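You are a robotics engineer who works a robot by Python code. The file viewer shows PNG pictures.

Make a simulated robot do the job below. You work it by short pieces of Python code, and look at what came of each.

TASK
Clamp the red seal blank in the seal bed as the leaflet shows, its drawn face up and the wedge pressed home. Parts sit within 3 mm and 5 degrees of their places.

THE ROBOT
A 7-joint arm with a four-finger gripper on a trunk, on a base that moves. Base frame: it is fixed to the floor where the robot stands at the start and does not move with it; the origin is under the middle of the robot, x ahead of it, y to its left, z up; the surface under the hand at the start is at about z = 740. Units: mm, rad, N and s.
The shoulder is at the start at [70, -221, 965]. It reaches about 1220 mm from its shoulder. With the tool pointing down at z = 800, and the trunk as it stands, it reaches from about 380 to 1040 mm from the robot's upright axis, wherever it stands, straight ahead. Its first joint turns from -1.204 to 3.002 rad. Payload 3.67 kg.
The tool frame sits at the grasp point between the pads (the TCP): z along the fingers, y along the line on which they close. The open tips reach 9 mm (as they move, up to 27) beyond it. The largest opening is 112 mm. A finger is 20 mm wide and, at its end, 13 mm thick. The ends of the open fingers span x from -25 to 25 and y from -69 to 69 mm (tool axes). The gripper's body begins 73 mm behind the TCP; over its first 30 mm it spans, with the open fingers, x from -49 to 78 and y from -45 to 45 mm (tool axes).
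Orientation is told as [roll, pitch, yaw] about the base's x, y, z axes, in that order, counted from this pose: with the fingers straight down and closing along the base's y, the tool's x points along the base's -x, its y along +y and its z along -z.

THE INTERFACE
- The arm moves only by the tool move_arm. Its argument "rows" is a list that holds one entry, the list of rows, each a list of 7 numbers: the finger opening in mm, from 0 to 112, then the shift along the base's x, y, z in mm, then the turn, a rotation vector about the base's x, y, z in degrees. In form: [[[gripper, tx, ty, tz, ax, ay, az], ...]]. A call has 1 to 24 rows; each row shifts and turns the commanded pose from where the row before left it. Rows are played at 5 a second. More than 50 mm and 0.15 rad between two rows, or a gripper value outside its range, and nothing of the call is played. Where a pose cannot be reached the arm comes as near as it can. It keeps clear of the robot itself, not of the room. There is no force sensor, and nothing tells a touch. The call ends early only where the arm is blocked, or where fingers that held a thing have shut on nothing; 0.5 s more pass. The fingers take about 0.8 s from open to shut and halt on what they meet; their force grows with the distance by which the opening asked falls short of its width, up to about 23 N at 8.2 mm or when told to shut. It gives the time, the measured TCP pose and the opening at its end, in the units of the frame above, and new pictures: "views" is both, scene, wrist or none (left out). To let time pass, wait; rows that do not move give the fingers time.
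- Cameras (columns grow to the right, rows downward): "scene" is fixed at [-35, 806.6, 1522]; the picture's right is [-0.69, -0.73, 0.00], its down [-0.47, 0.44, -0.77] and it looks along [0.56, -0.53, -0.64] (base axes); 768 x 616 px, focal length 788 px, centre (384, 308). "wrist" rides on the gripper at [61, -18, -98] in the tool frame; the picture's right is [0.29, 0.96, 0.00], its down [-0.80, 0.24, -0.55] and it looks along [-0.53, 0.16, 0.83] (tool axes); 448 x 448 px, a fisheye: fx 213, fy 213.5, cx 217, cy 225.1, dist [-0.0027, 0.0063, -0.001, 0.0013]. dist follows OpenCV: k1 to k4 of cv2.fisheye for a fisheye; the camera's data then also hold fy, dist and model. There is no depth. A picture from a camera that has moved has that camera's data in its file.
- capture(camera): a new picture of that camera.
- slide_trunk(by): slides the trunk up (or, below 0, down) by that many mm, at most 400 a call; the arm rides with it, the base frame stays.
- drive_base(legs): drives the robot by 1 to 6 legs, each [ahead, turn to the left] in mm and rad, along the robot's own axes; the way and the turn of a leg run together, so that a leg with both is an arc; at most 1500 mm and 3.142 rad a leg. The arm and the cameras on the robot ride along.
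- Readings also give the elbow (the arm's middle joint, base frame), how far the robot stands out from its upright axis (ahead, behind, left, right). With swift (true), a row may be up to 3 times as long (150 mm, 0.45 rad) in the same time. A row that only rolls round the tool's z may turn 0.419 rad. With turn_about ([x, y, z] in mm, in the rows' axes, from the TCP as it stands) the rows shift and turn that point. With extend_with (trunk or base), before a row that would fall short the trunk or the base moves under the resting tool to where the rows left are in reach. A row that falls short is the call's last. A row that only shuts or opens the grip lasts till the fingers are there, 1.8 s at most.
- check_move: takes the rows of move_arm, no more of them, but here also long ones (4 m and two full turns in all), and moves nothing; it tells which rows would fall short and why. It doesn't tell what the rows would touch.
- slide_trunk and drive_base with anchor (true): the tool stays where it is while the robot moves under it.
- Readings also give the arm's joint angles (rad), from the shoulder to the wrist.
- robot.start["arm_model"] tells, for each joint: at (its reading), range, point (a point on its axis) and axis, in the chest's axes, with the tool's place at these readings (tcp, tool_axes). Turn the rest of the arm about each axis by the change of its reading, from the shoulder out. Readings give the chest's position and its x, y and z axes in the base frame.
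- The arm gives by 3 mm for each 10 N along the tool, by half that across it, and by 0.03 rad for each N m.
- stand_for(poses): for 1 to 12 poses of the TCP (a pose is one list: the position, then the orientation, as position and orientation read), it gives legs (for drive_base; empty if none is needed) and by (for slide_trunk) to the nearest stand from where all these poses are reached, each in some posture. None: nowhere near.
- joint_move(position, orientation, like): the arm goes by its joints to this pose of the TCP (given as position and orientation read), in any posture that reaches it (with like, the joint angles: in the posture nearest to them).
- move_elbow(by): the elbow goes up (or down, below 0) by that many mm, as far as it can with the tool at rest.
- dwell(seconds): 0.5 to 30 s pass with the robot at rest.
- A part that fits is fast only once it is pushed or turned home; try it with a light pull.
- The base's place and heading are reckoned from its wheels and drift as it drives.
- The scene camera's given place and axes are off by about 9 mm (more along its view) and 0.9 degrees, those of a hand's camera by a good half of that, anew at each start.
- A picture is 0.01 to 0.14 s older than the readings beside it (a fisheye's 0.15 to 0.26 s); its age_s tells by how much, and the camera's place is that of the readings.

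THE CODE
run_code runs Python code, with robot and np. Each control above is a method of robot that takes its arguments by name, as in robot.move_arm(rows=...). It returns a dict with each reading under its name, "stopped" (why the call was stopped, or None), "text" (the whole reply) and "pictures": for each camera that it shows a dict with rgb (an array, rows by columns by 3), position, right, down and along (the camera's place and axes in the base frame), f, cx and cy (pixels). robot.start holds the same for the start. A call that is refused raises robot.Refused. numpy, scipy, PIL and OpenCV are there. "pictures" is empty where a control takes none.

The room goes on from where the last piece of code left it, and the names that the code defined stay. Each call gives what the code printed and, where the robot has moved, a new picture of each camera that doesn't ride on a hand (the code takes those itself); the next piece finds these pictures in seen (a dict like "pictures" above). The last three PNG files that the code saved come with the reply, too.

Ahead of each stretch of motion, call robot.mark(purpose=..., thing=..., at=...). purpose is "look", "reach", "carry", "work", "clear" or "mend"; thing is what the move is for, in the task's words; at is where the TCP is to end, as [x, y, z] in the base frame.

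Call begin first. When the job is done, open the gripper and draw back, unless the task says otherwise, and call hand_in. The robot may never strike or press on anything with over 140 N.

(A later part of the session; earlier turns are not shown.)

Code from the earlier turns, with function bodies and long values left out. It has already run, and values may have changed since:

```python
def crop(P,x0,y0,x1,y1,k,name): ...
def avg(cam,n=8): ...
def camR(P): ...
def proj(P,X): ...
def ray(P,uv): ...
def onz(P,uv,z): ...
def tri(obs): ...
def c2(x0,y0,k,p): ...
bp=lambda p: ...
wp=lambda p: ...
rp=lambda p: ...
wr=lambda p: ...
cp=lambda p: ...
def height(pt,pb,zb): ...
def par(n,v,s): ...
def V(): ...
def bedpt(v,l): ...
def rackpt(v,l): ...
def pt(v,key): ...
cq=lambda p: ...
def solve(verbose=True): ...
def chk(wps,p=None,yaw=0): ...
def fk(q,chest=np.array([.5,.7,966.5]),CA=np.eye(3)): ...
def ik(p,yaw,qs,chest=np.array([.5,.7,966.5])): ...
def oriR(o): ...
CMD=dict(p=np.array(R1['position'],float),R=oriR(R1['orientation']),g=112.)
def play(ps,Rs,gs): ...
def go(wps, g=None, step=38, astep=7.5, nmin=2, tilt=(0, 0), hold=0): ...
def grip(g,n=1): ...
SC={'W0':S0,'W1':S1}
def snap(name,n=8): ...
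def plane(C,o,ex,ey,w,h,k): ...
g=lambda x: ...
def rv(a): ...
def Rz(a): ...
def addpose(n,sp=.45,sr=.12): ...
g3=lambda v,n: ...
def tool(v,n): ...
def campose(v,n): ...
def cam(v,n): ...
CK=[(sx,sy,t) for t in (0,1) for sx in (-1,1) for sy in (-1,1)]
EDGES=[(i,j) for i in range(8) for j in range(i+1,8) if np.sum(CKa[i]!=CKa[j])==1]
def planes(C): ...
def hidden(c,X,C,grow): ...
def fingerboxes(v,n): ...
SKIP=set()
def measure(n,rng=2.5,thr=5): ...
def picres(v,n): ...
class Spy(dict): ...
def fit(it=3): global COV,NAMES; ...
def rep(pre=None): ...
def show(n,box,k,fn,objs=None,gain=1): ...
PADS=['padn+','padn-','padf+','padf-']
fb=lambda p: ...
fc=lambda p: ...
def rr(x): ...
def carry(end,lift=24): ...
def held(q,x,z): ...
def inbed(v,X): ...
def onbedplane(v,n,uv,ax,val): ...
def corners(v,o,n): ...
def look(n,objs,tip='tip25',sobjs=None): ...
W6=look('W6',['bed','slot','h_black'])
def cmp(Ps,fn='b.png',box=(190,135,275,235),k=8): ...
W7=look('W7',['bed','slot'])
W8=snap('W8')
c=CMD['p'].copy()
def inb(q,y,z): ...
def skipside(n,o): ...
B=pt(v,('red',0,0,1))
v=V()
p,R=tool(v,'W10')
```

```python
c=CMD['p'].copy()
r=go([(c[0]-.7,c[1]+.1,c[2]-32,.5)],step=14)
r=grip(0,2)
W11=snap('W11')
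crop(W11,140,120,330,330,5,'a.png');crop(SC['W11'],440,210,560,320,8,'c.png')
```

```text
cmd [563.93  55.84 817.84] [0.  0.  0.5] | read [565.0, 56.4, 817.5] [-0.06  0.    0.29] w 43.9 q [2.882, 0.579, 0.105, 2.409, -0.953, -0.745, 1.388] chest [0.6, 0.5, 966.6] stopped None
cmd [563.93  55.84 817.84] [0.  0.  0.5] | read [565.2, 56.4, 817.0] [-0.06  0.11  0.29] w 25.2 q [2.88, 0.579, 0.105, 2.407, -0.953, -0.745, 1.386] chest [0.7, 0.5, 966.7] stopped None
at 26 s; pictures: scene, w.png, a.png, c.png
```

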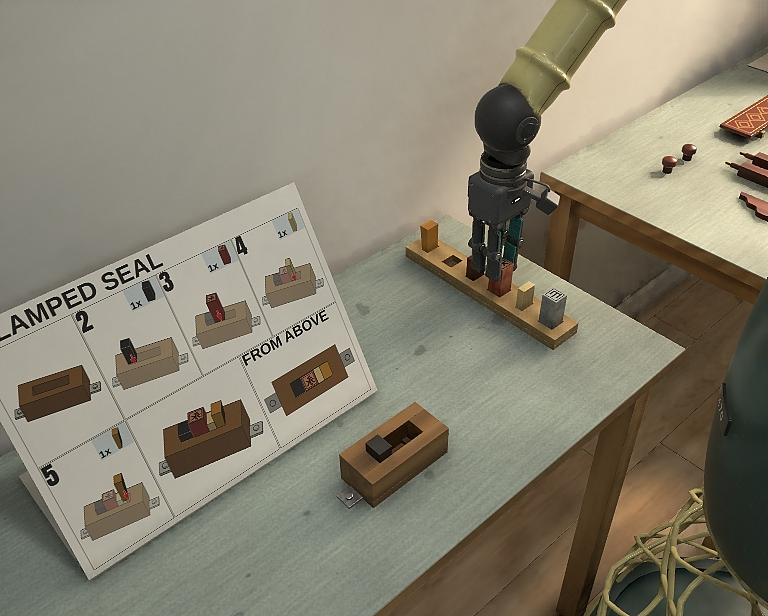

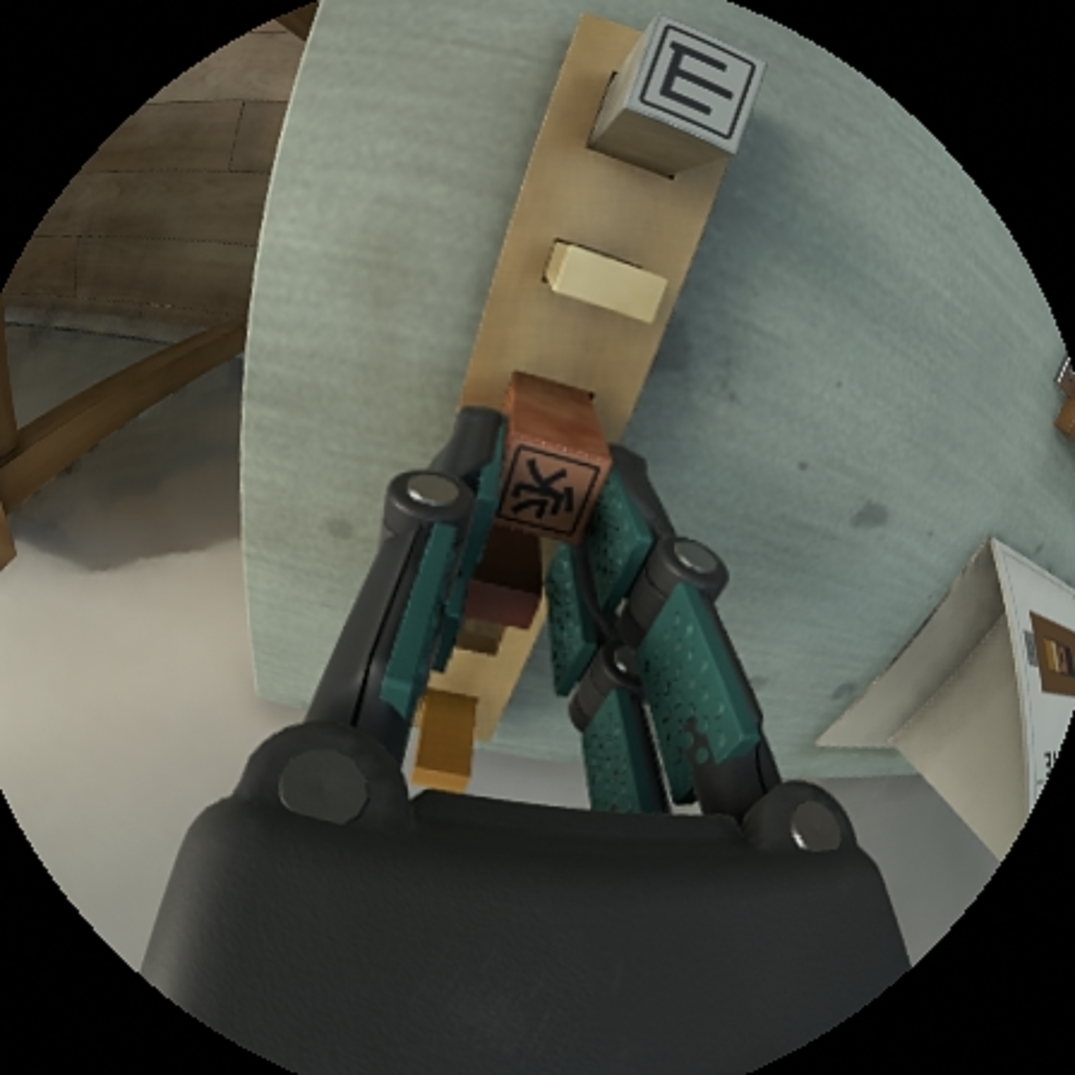

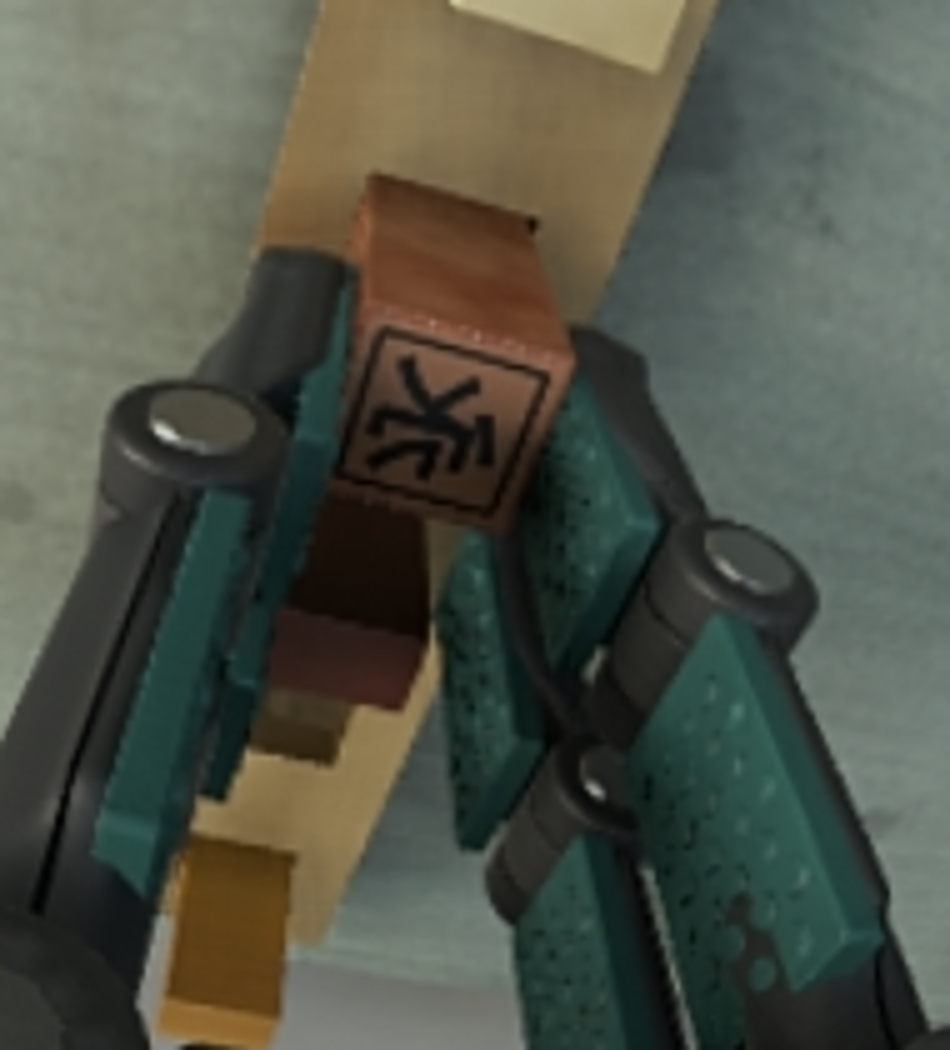

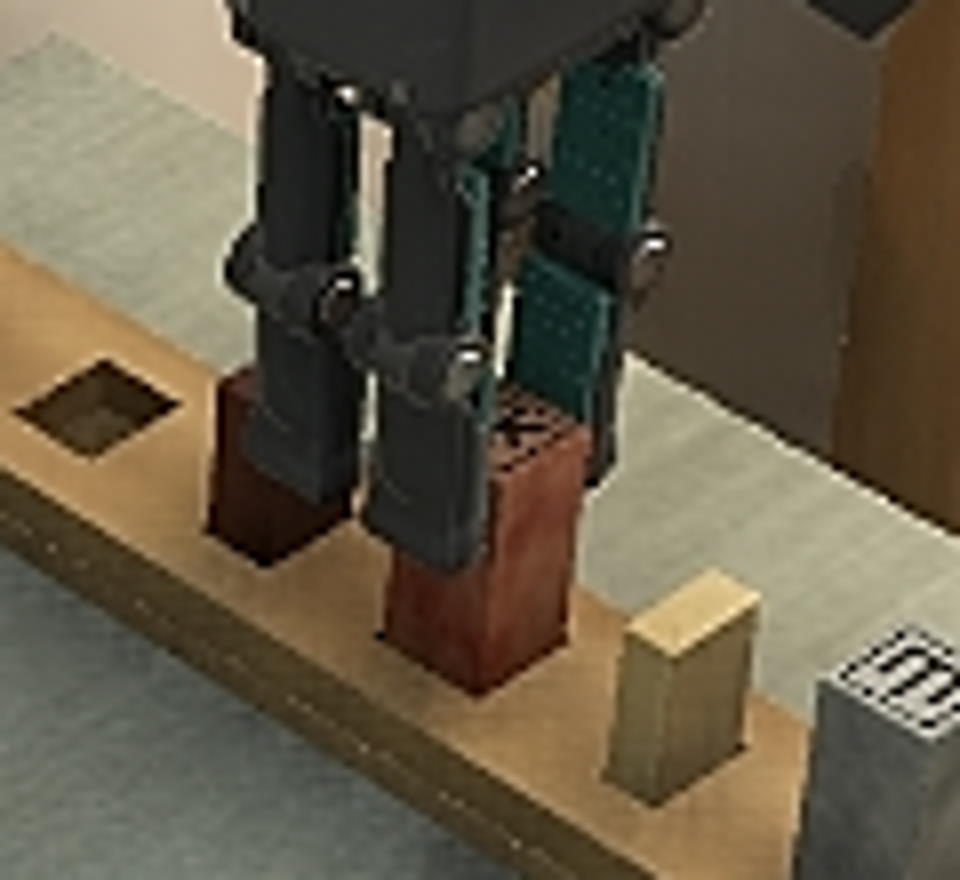

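```python
robot.mark(purpose='carry',thing='red seal blank',at=[420,378,822])
r=carry((420.8,373.5,864,-89.5))
held('red',15.2,8.5)
W12=look('W12',['bed','slot','b_black','h_red'])
rep(['h_red','red','pocket'])
show('W12',(175,80,295,260),7,'a.png',gain=1.5);show('S12',(335,370,465,510),8,'c.png',gain=1.5);cmp([W11,W12])
```

```text
cmd [420.8 373.5 864. ] [  0.    0.  -89.5] | read [420.3, 374.0, 864.1] [ -0.17   0.   -89.32] w 25.2 q [2.81, -0.195, 0.464, 2.072, 0.035, -0.689, 2.67] chest [0.6, 0.8, 966.2] stopped None
W12 cam-derived minus read [-0.17  0.37 -0.04] [-0.05  0.1  -0.02]
tool [420.51 374.27 864.43] minus cmd [-0.29  0.77  0.43] [ -0.18  -0.   -89.4 ]
b_black foot [  0.73  25.   -32.4 ] y 15.15 34.86 top [ 0.71 25.17 13.42] y 15.32 35.03
h_red foot [ 0.8  -0.22  9.14] y -12.36 11.93 top [ 0.99 -0.42 68.4 ] y -12.56 11.73
{'S0': (146, 0.41), 'W0': (90, 0.77), 'W1': (84, 0.63), 'W2': (60, 0.76), 'S2': (3, 1.06), 'W3': (68, 0.9), 'S3': (3, 1.61), 'W4': (59, 0.69), 'W5': (54, 0.73), 'S5': (55, 0.41), 'W6': (41, 0.71), 'S6': (42, 0.44), 'W7': (37, 0.57), 'S7': (36, 0.38), 'W9': (49, 0.87), 'S9': (43, 0.31), 'W10': (74, 0.87), 'S10': (3, 0.84), 'W12': (50, 0.76), 'S12': (60, 0.44)}
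redu -24.84±0.20; redv 0.28±0.08; redt 24.17±0.11; redh 49.47±0.32; redw 0.22±0.31; reda 0.51±0.20; pocket 9.79±0.49; h_redp0 -14.70±0.31; h_redp1 -0.24±0.20; h_redp2 -10.15±0.56; h_redr0 -0.01±0.23; h_redr1 0.20±0.27; h_redr2 0.15±0.33
at 30 s; pictures: scene, a.png, c.png, b.png
```

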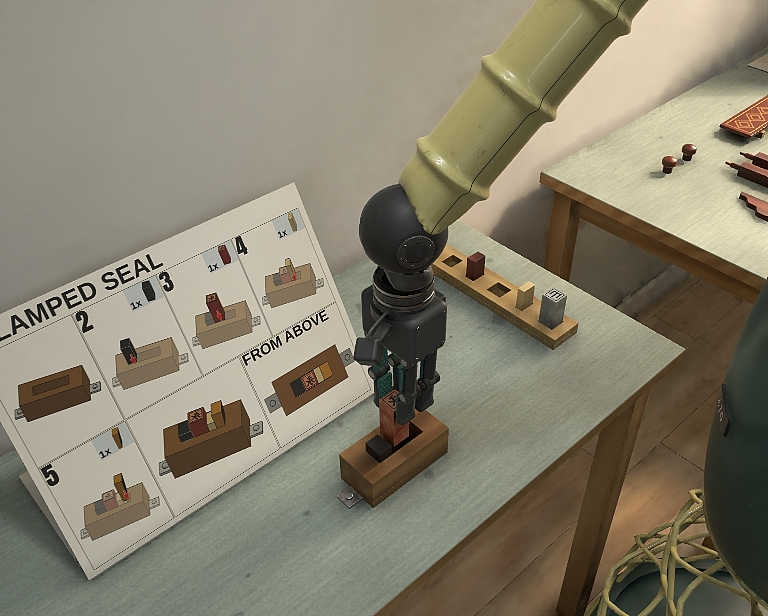

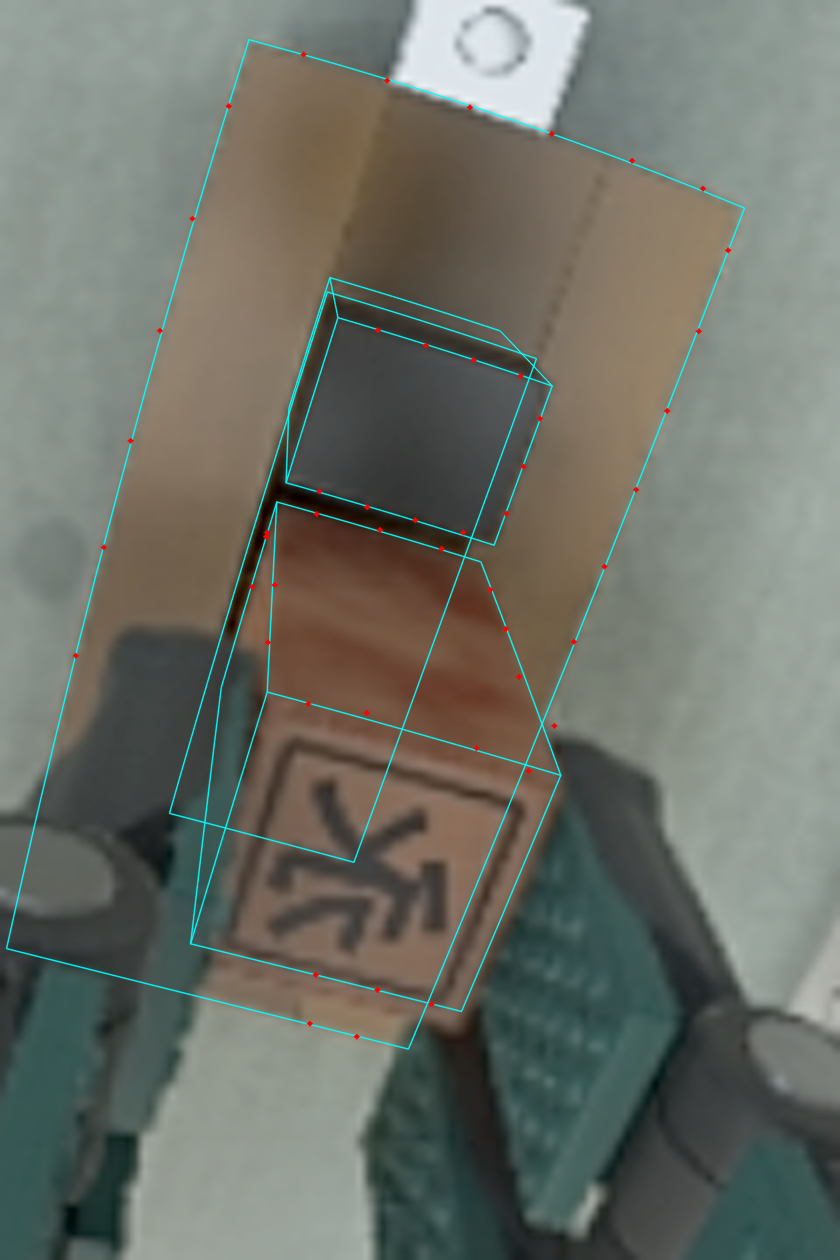

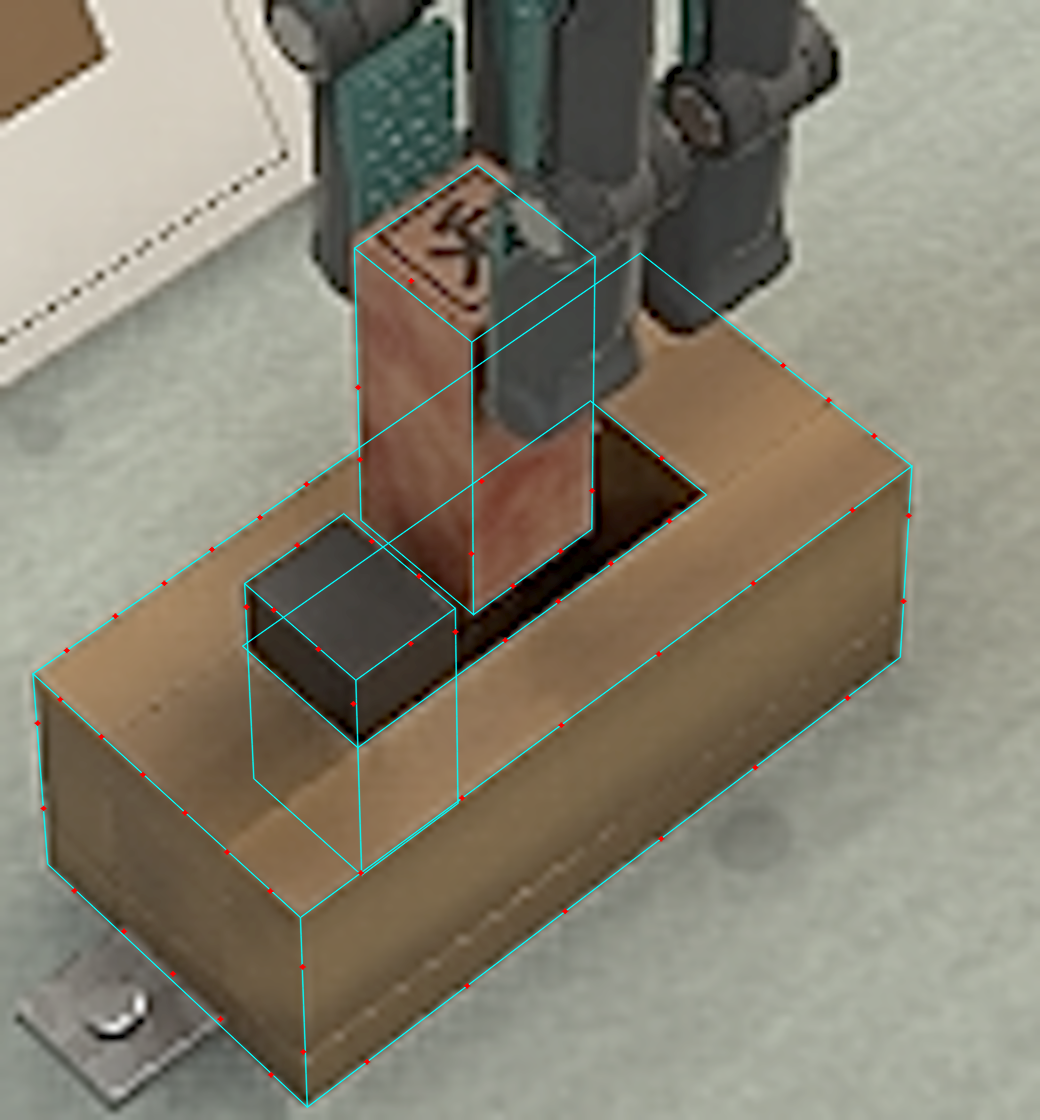

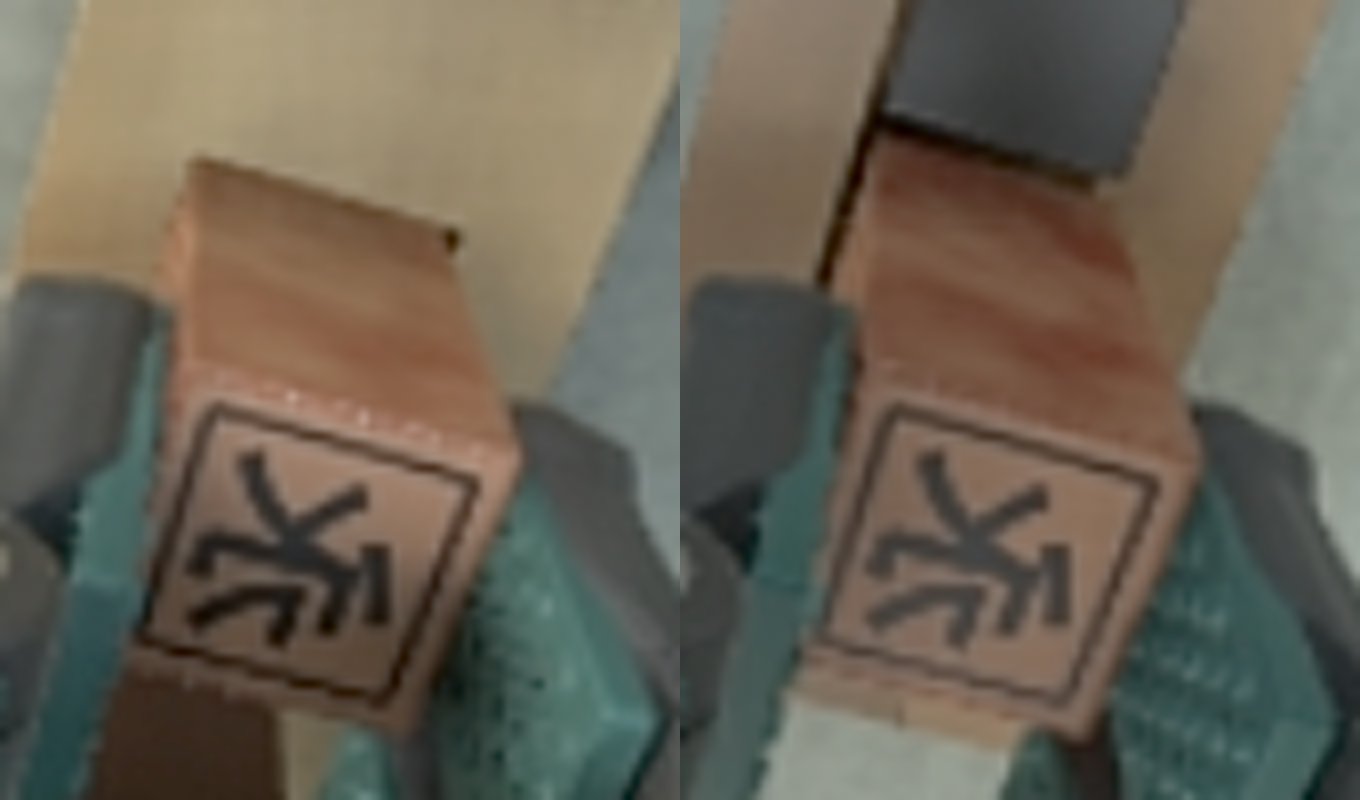

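```python
SKIP.add(('W12','h_red',6,7));par('h_redp2',-8.2,.7)
for rg in (2,1.5):
    measure('W12',rg,3);measure('S12',rg,3);fit(3)
v=V();C=inbed(v,corners(v,'h_red','W12'));print(C)
c=CMD['p'].copy();dx=float(np.clip(-C[:4,0].mean(),-1,0))
r=play([c+[dx,.3,-3],c+[dx,.5,-7],c+[dx,.6,-11],c+[dx,.7,-14.5]],[CMD['R']]*4,[0]*4)
SKIP.add(('W13','h_red',6,7));skipside('W13','b_black')
W13=look('W13',['bed','slot','b_black','h_red'])
show('W13',(175,80,295,260),7,'a.png',gain=1.5);show('S13',(335,370,465,510),8,'c.png',gain=1.5);cmp([W12,W13])
```

```text
[[-11.7   12.03   9.82]
 [ 13.11  12.16   9.64]
 [-11.58 -12.16   9.22]
 [ 13.23 -12.03   9.03]
 [-11.24  10.52  70.17]
 [ 13.57  10.66  69.98]
 [-11.12 -13.67  69.57]
 [ 13.7  -13.54  69.38]]
cmd [420.03 374.2  849.5 ] [  0.    0.  -89.5] | read [419.1, 374.3, 850.1] [ -0.29   0.   -89.32] w 25.2 q [2.791, -0.208, 0.461, 2.079, 0.04, -0.661, 2.667] chest [0.5, 0.8, 966.3] stopped None
W13 cam-derived minus read [ 0.66  1.47 -0.62] [ 0.08 -0.08 -0.08]
tool [419.76 374.5  850.23] minus cmd [-0.27  0.3   0.73] [ -0.25  -0.04 -89.39]
b_black foot [  0.76  24.91 -33.6 ] y 15.1 34.71 top [ 0.72 25.15 13.36] y 15.35 34.96
h_red foot [-0.04  0.12 -4.42] y -12.03 12.26 top [ 0.64 -1.18 56.35] y -13.33 10.96
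at 31 s; pictures: scene, a.png, c.png, b.png
```

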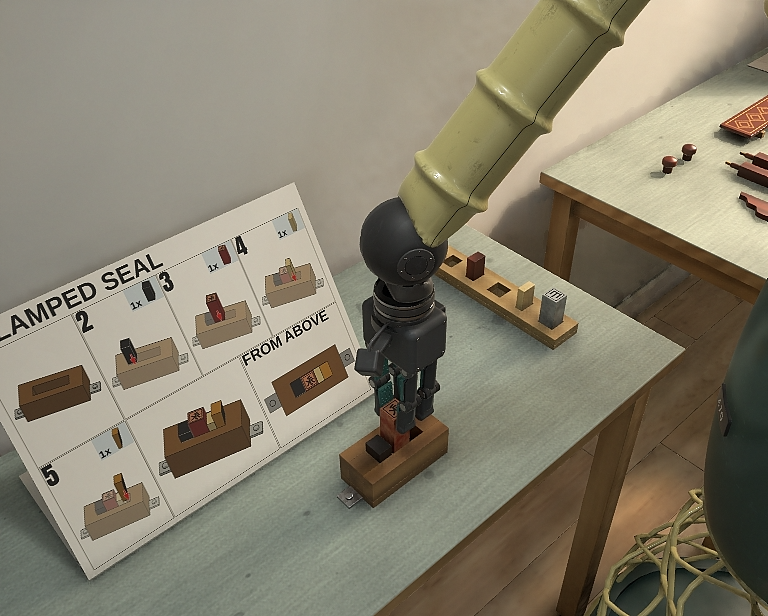

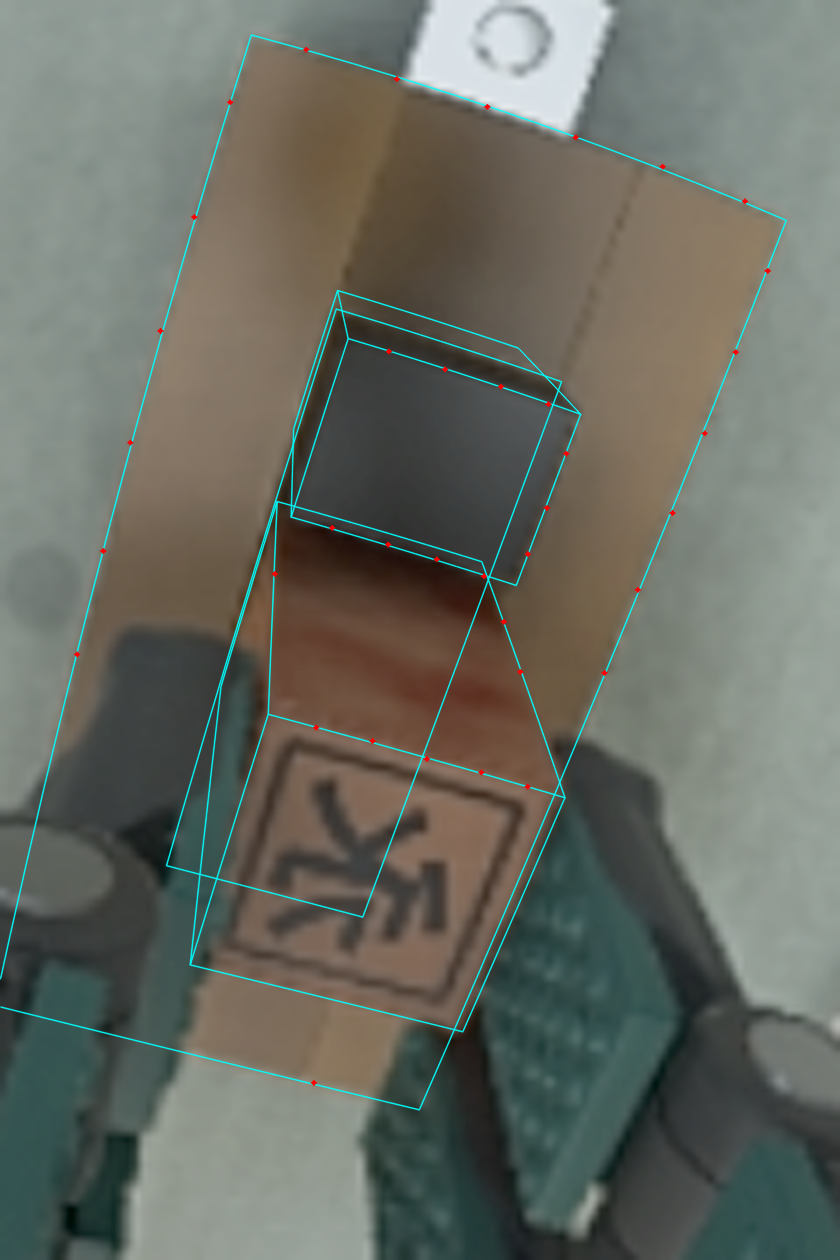

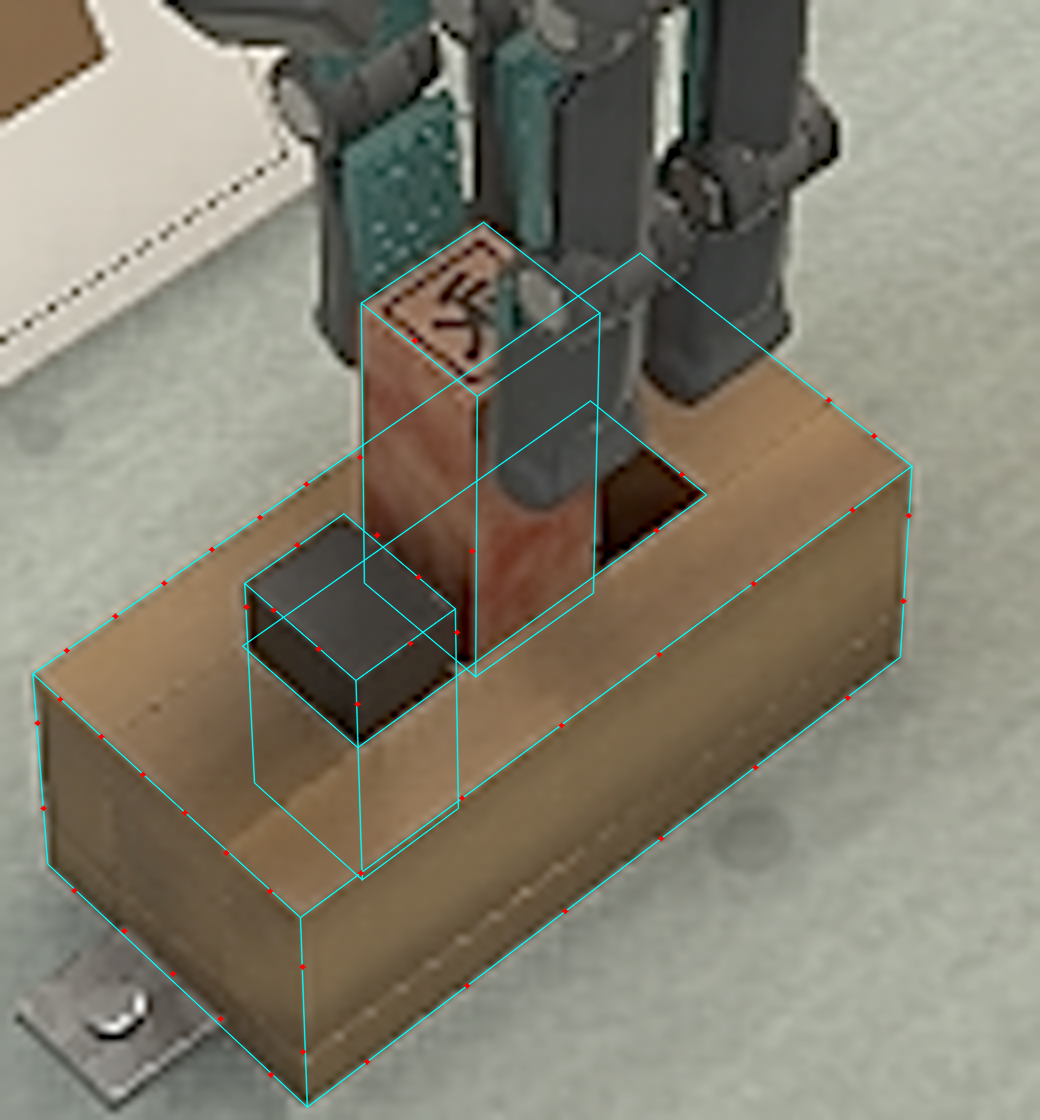

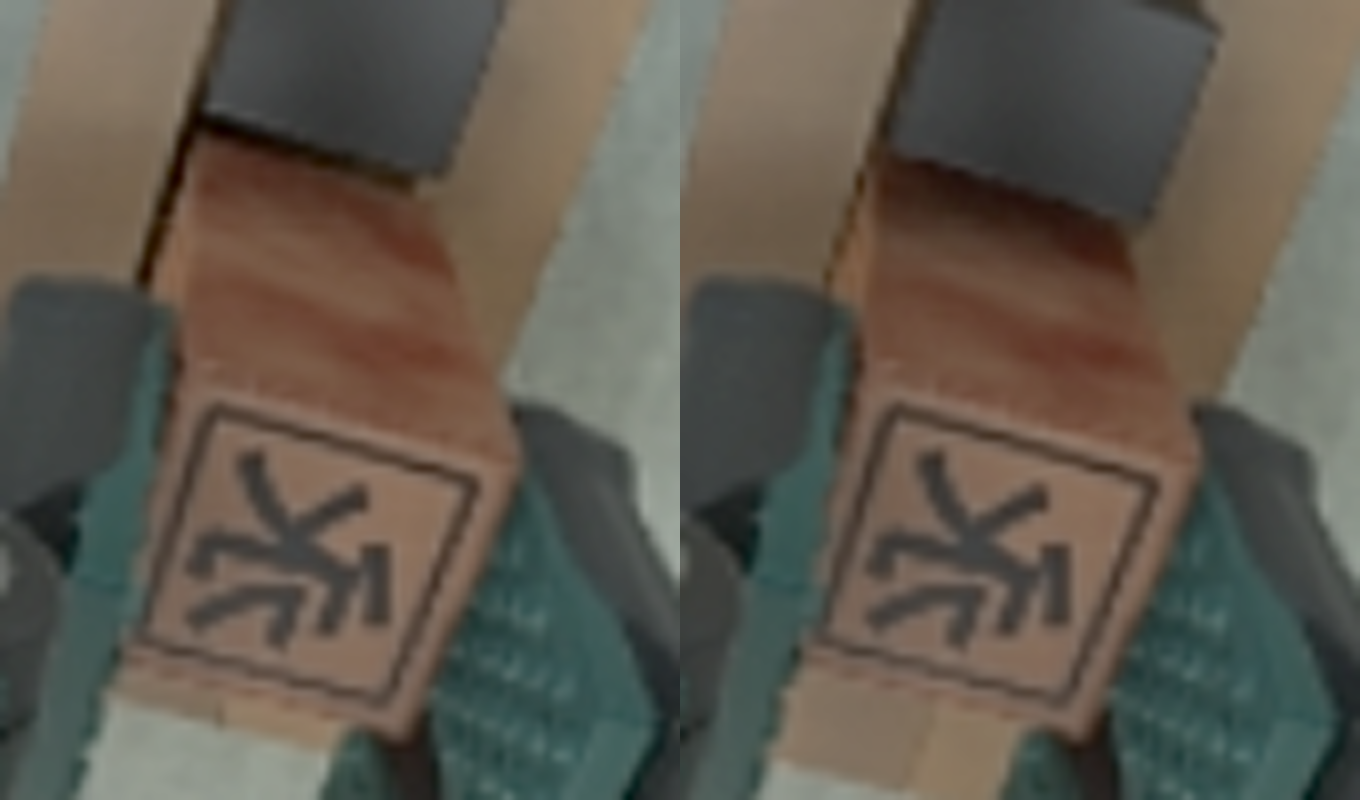

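```python
c=CMD['p'].copy()
r=play([c+d for d in ([0,.3,-5],[0,1,-13],[0,1.8,-20],[-.1,2.8,-25],[-.1,4,-27],[-.1,4.8,-28],[-.1,4.8,-29.3])],[CMD['R']]*7,[0]*7)
skipside('W14','b_black')
W14=look('W14',['bed'])
v=V();print(inbed(v,corners(v,'h_red','W14')))
O=['bed','slot','b_black','h_red']
show('W14',(175,80,305,260),7,'a.png',O,gain=1.5);show('S14',(335,370,465,510),8,'c.png',O,gain=1.5);cmp([W13,W14])
```

```text
cmd [419.93 379.   820.2 ] [  0.    0.  -89.5] | read [419.4, 377.6, 823.1] [ -0.17  -0.17 -89.44] w 25.2 q [2.745, -0.232, 0.456, 2.079, 0.04, -0.614, 2.672] chest [0.5, 0.4, 966.8] stopped None
W14 cam-derived minus read [-0.69  1.39 -0.69] [0.   0.13 0.03]
tool [419.25 378.52 822.25] minus cmd [-0.68 -0.48  2.05] [ -0.24  -0.16 -89.44]
[[-12.89  16.13 -32.11]
 [ 11.91  16.17 -32.39]
 [-12.85  -8.09 -32.59]
 [ 11.95  -8.05 -32.87]
 [-12.21  14.93  28.56]
 [ 12.59  14.98  28.28]
 [-12.17  -9.29  28.08]
 [ 12.63  -9.24  27.8 ]]
at 33 s; pictures: scene, a.png, c.png, b.png
```

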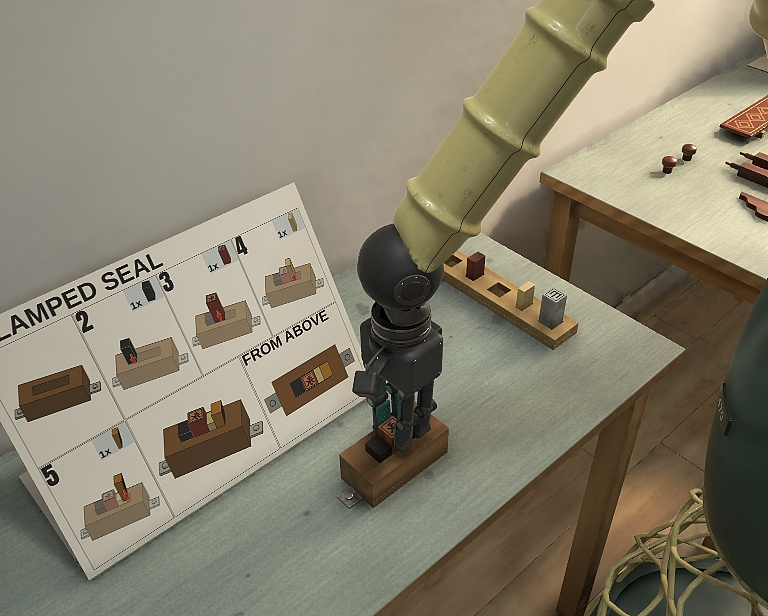

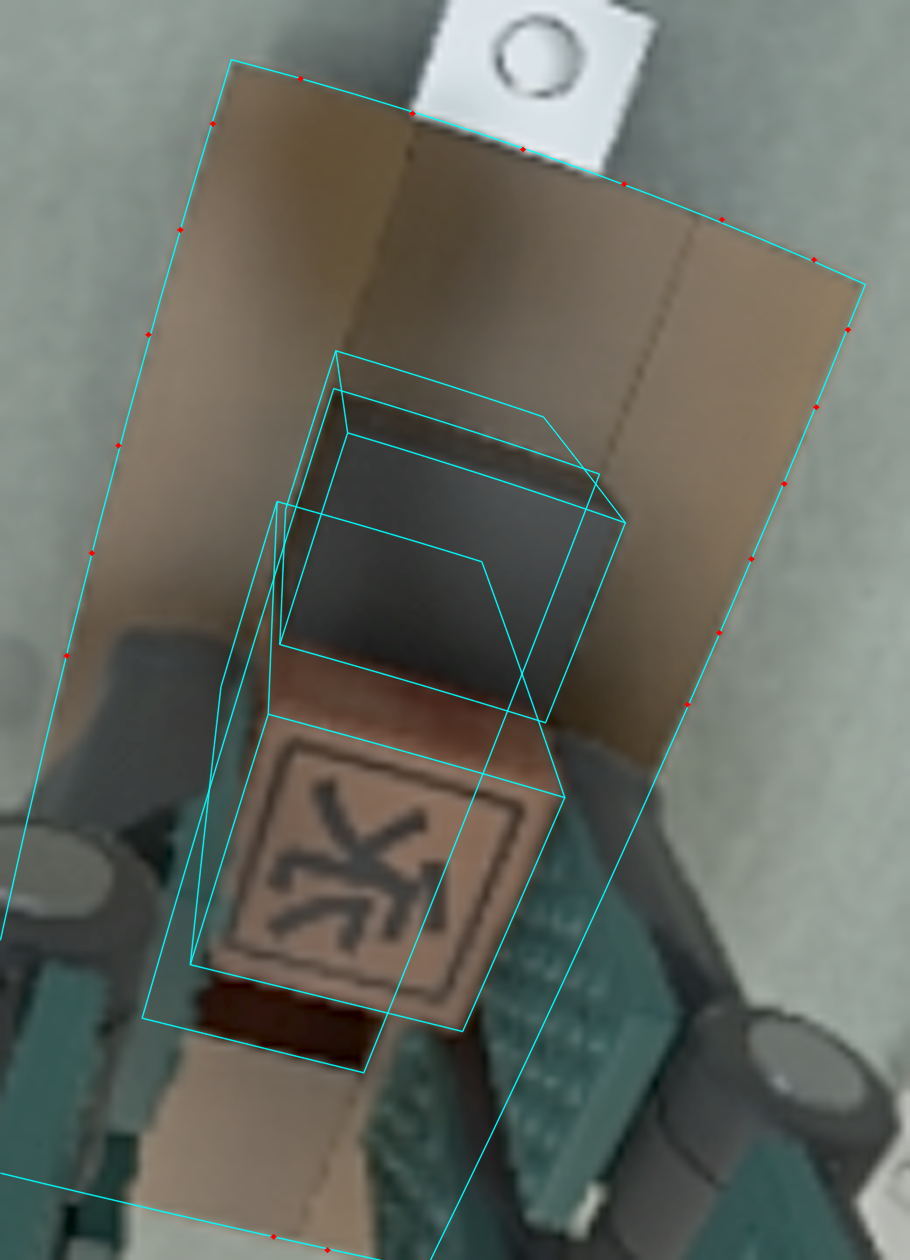

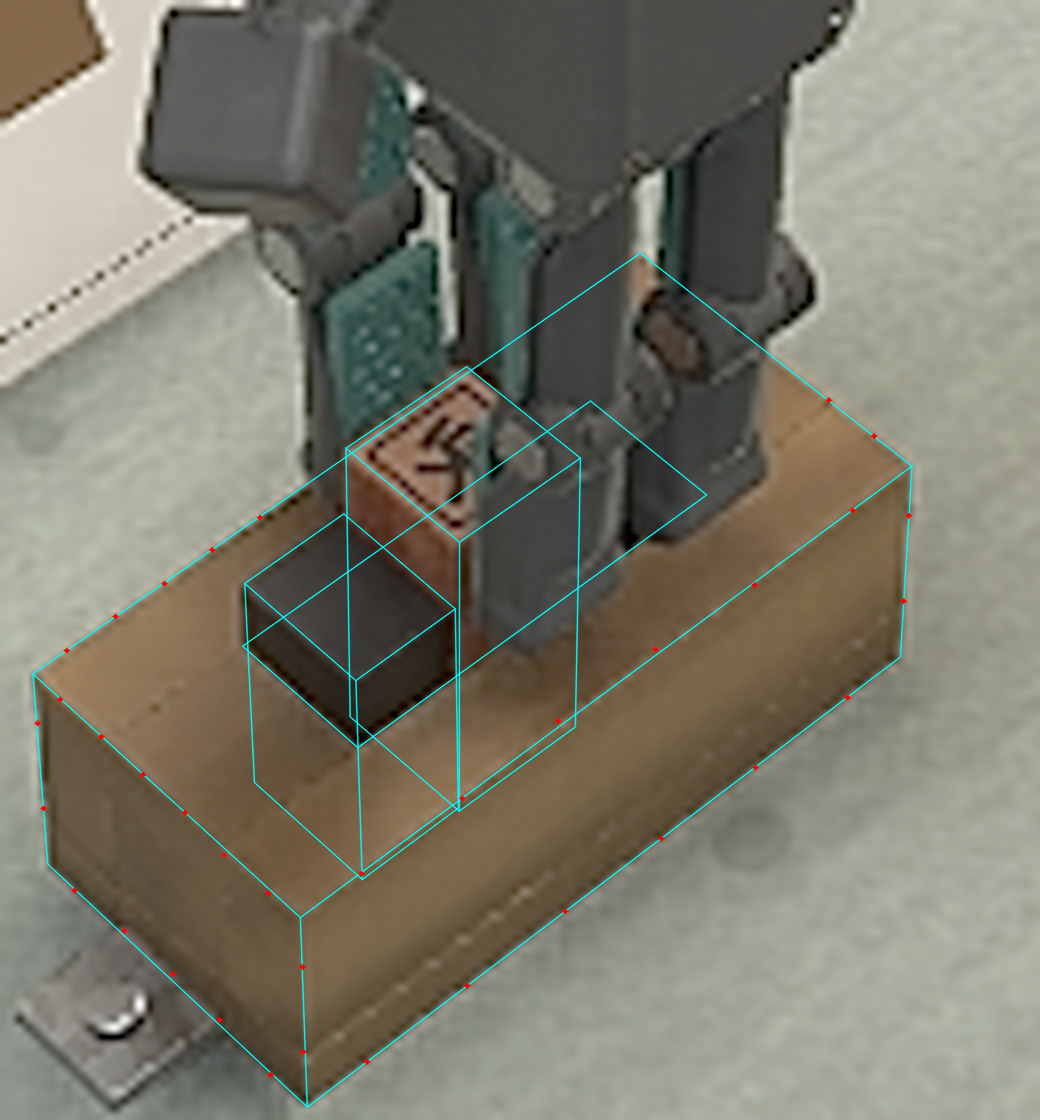

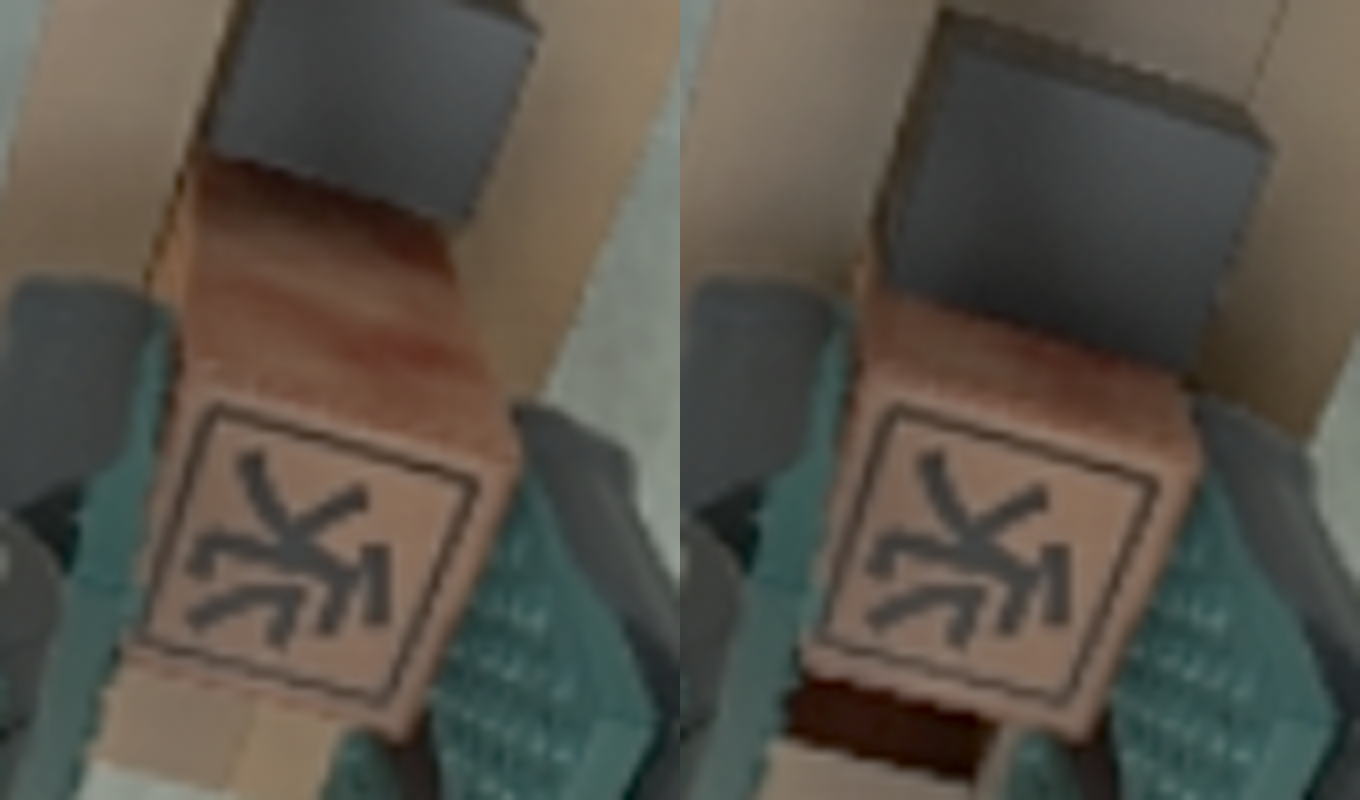

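```python
robot.mark(purpose='clear',thing='red seal blank',at=[420,379,856])
c=CMD['p'].copy()
r=play([c+[0,0,.5],c+[0,0,1],c+[0,0,6],c+[0,0,20],c+[0,0,36]],[CMD['R']]*5,[44]*5)
W15=snap('W15',6)
v=V();B=pt(v,('pale',0,0,1));print(B,v['palet'])
robot.mark(purpose='reach',thing='pale spacer',at=[float(B[0]+20.5),float(B[1]),float(B[2]+15)])
r=go([(421,355,876,-86),(438,230,885,-50),(B[0]+2,B[1]+28,870,-5),(B[0]+20.3,B[1]-.6,B[2]+42,.5)],hold=1)
W16=look('W16',['rack','brown','pale','wedge']+PADS,'tip44',PADS)
v=V();p,R=tool(v,'W16');print('pale in tool',R.T@(pt(v,('pale',0,0,1))-p),v['palea'],v['paleh'])
show('W16',(140,40,330,300),5,'a.png');crop(SC['W16'],325,385,465,520,8,'c.png');cmp([W15],'b.png',(170,90,300,270),7)
```

```text
cmd [419.93 379.   856.2 ] [  0.    0.  -89.5] | read [420.1, 379.3, 857.0] [  0.11   0.17 -89.44] w 44.5 q [2.796, -0.206, 0.468, 2.068, 0.03, -0.67, 2.681] chest [0.7, 0.8, 966.6] stopped None
[499.6   55.68 795.93] 11.559337333330632
cmd [519.9   55.08 837.93] [0.  0.  0.5] | read [519.3, 55.4, 839.8] [-0.17  0.17  0.29] w 44.5 q [2.943, 0.613, 0.171, 2.484, -0.956, -0.805, 1.478] chest [0.4, 0.5, 966.3] stopped None
W16 cam-derived minus read [-0.58 -0.21 -1.32] [ 0.14  0.01 -0.07]
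tool [519.33  55.16 838.93] minus cmd [-0.56  0.08  1.  ] [-0.06  0.31  0.24]
pale in tool [19.57  0.75 43.27] -0.09380836949229382 36.038951374220396
at 38 s; pictures: scene, a.png, c.png, b.png
```

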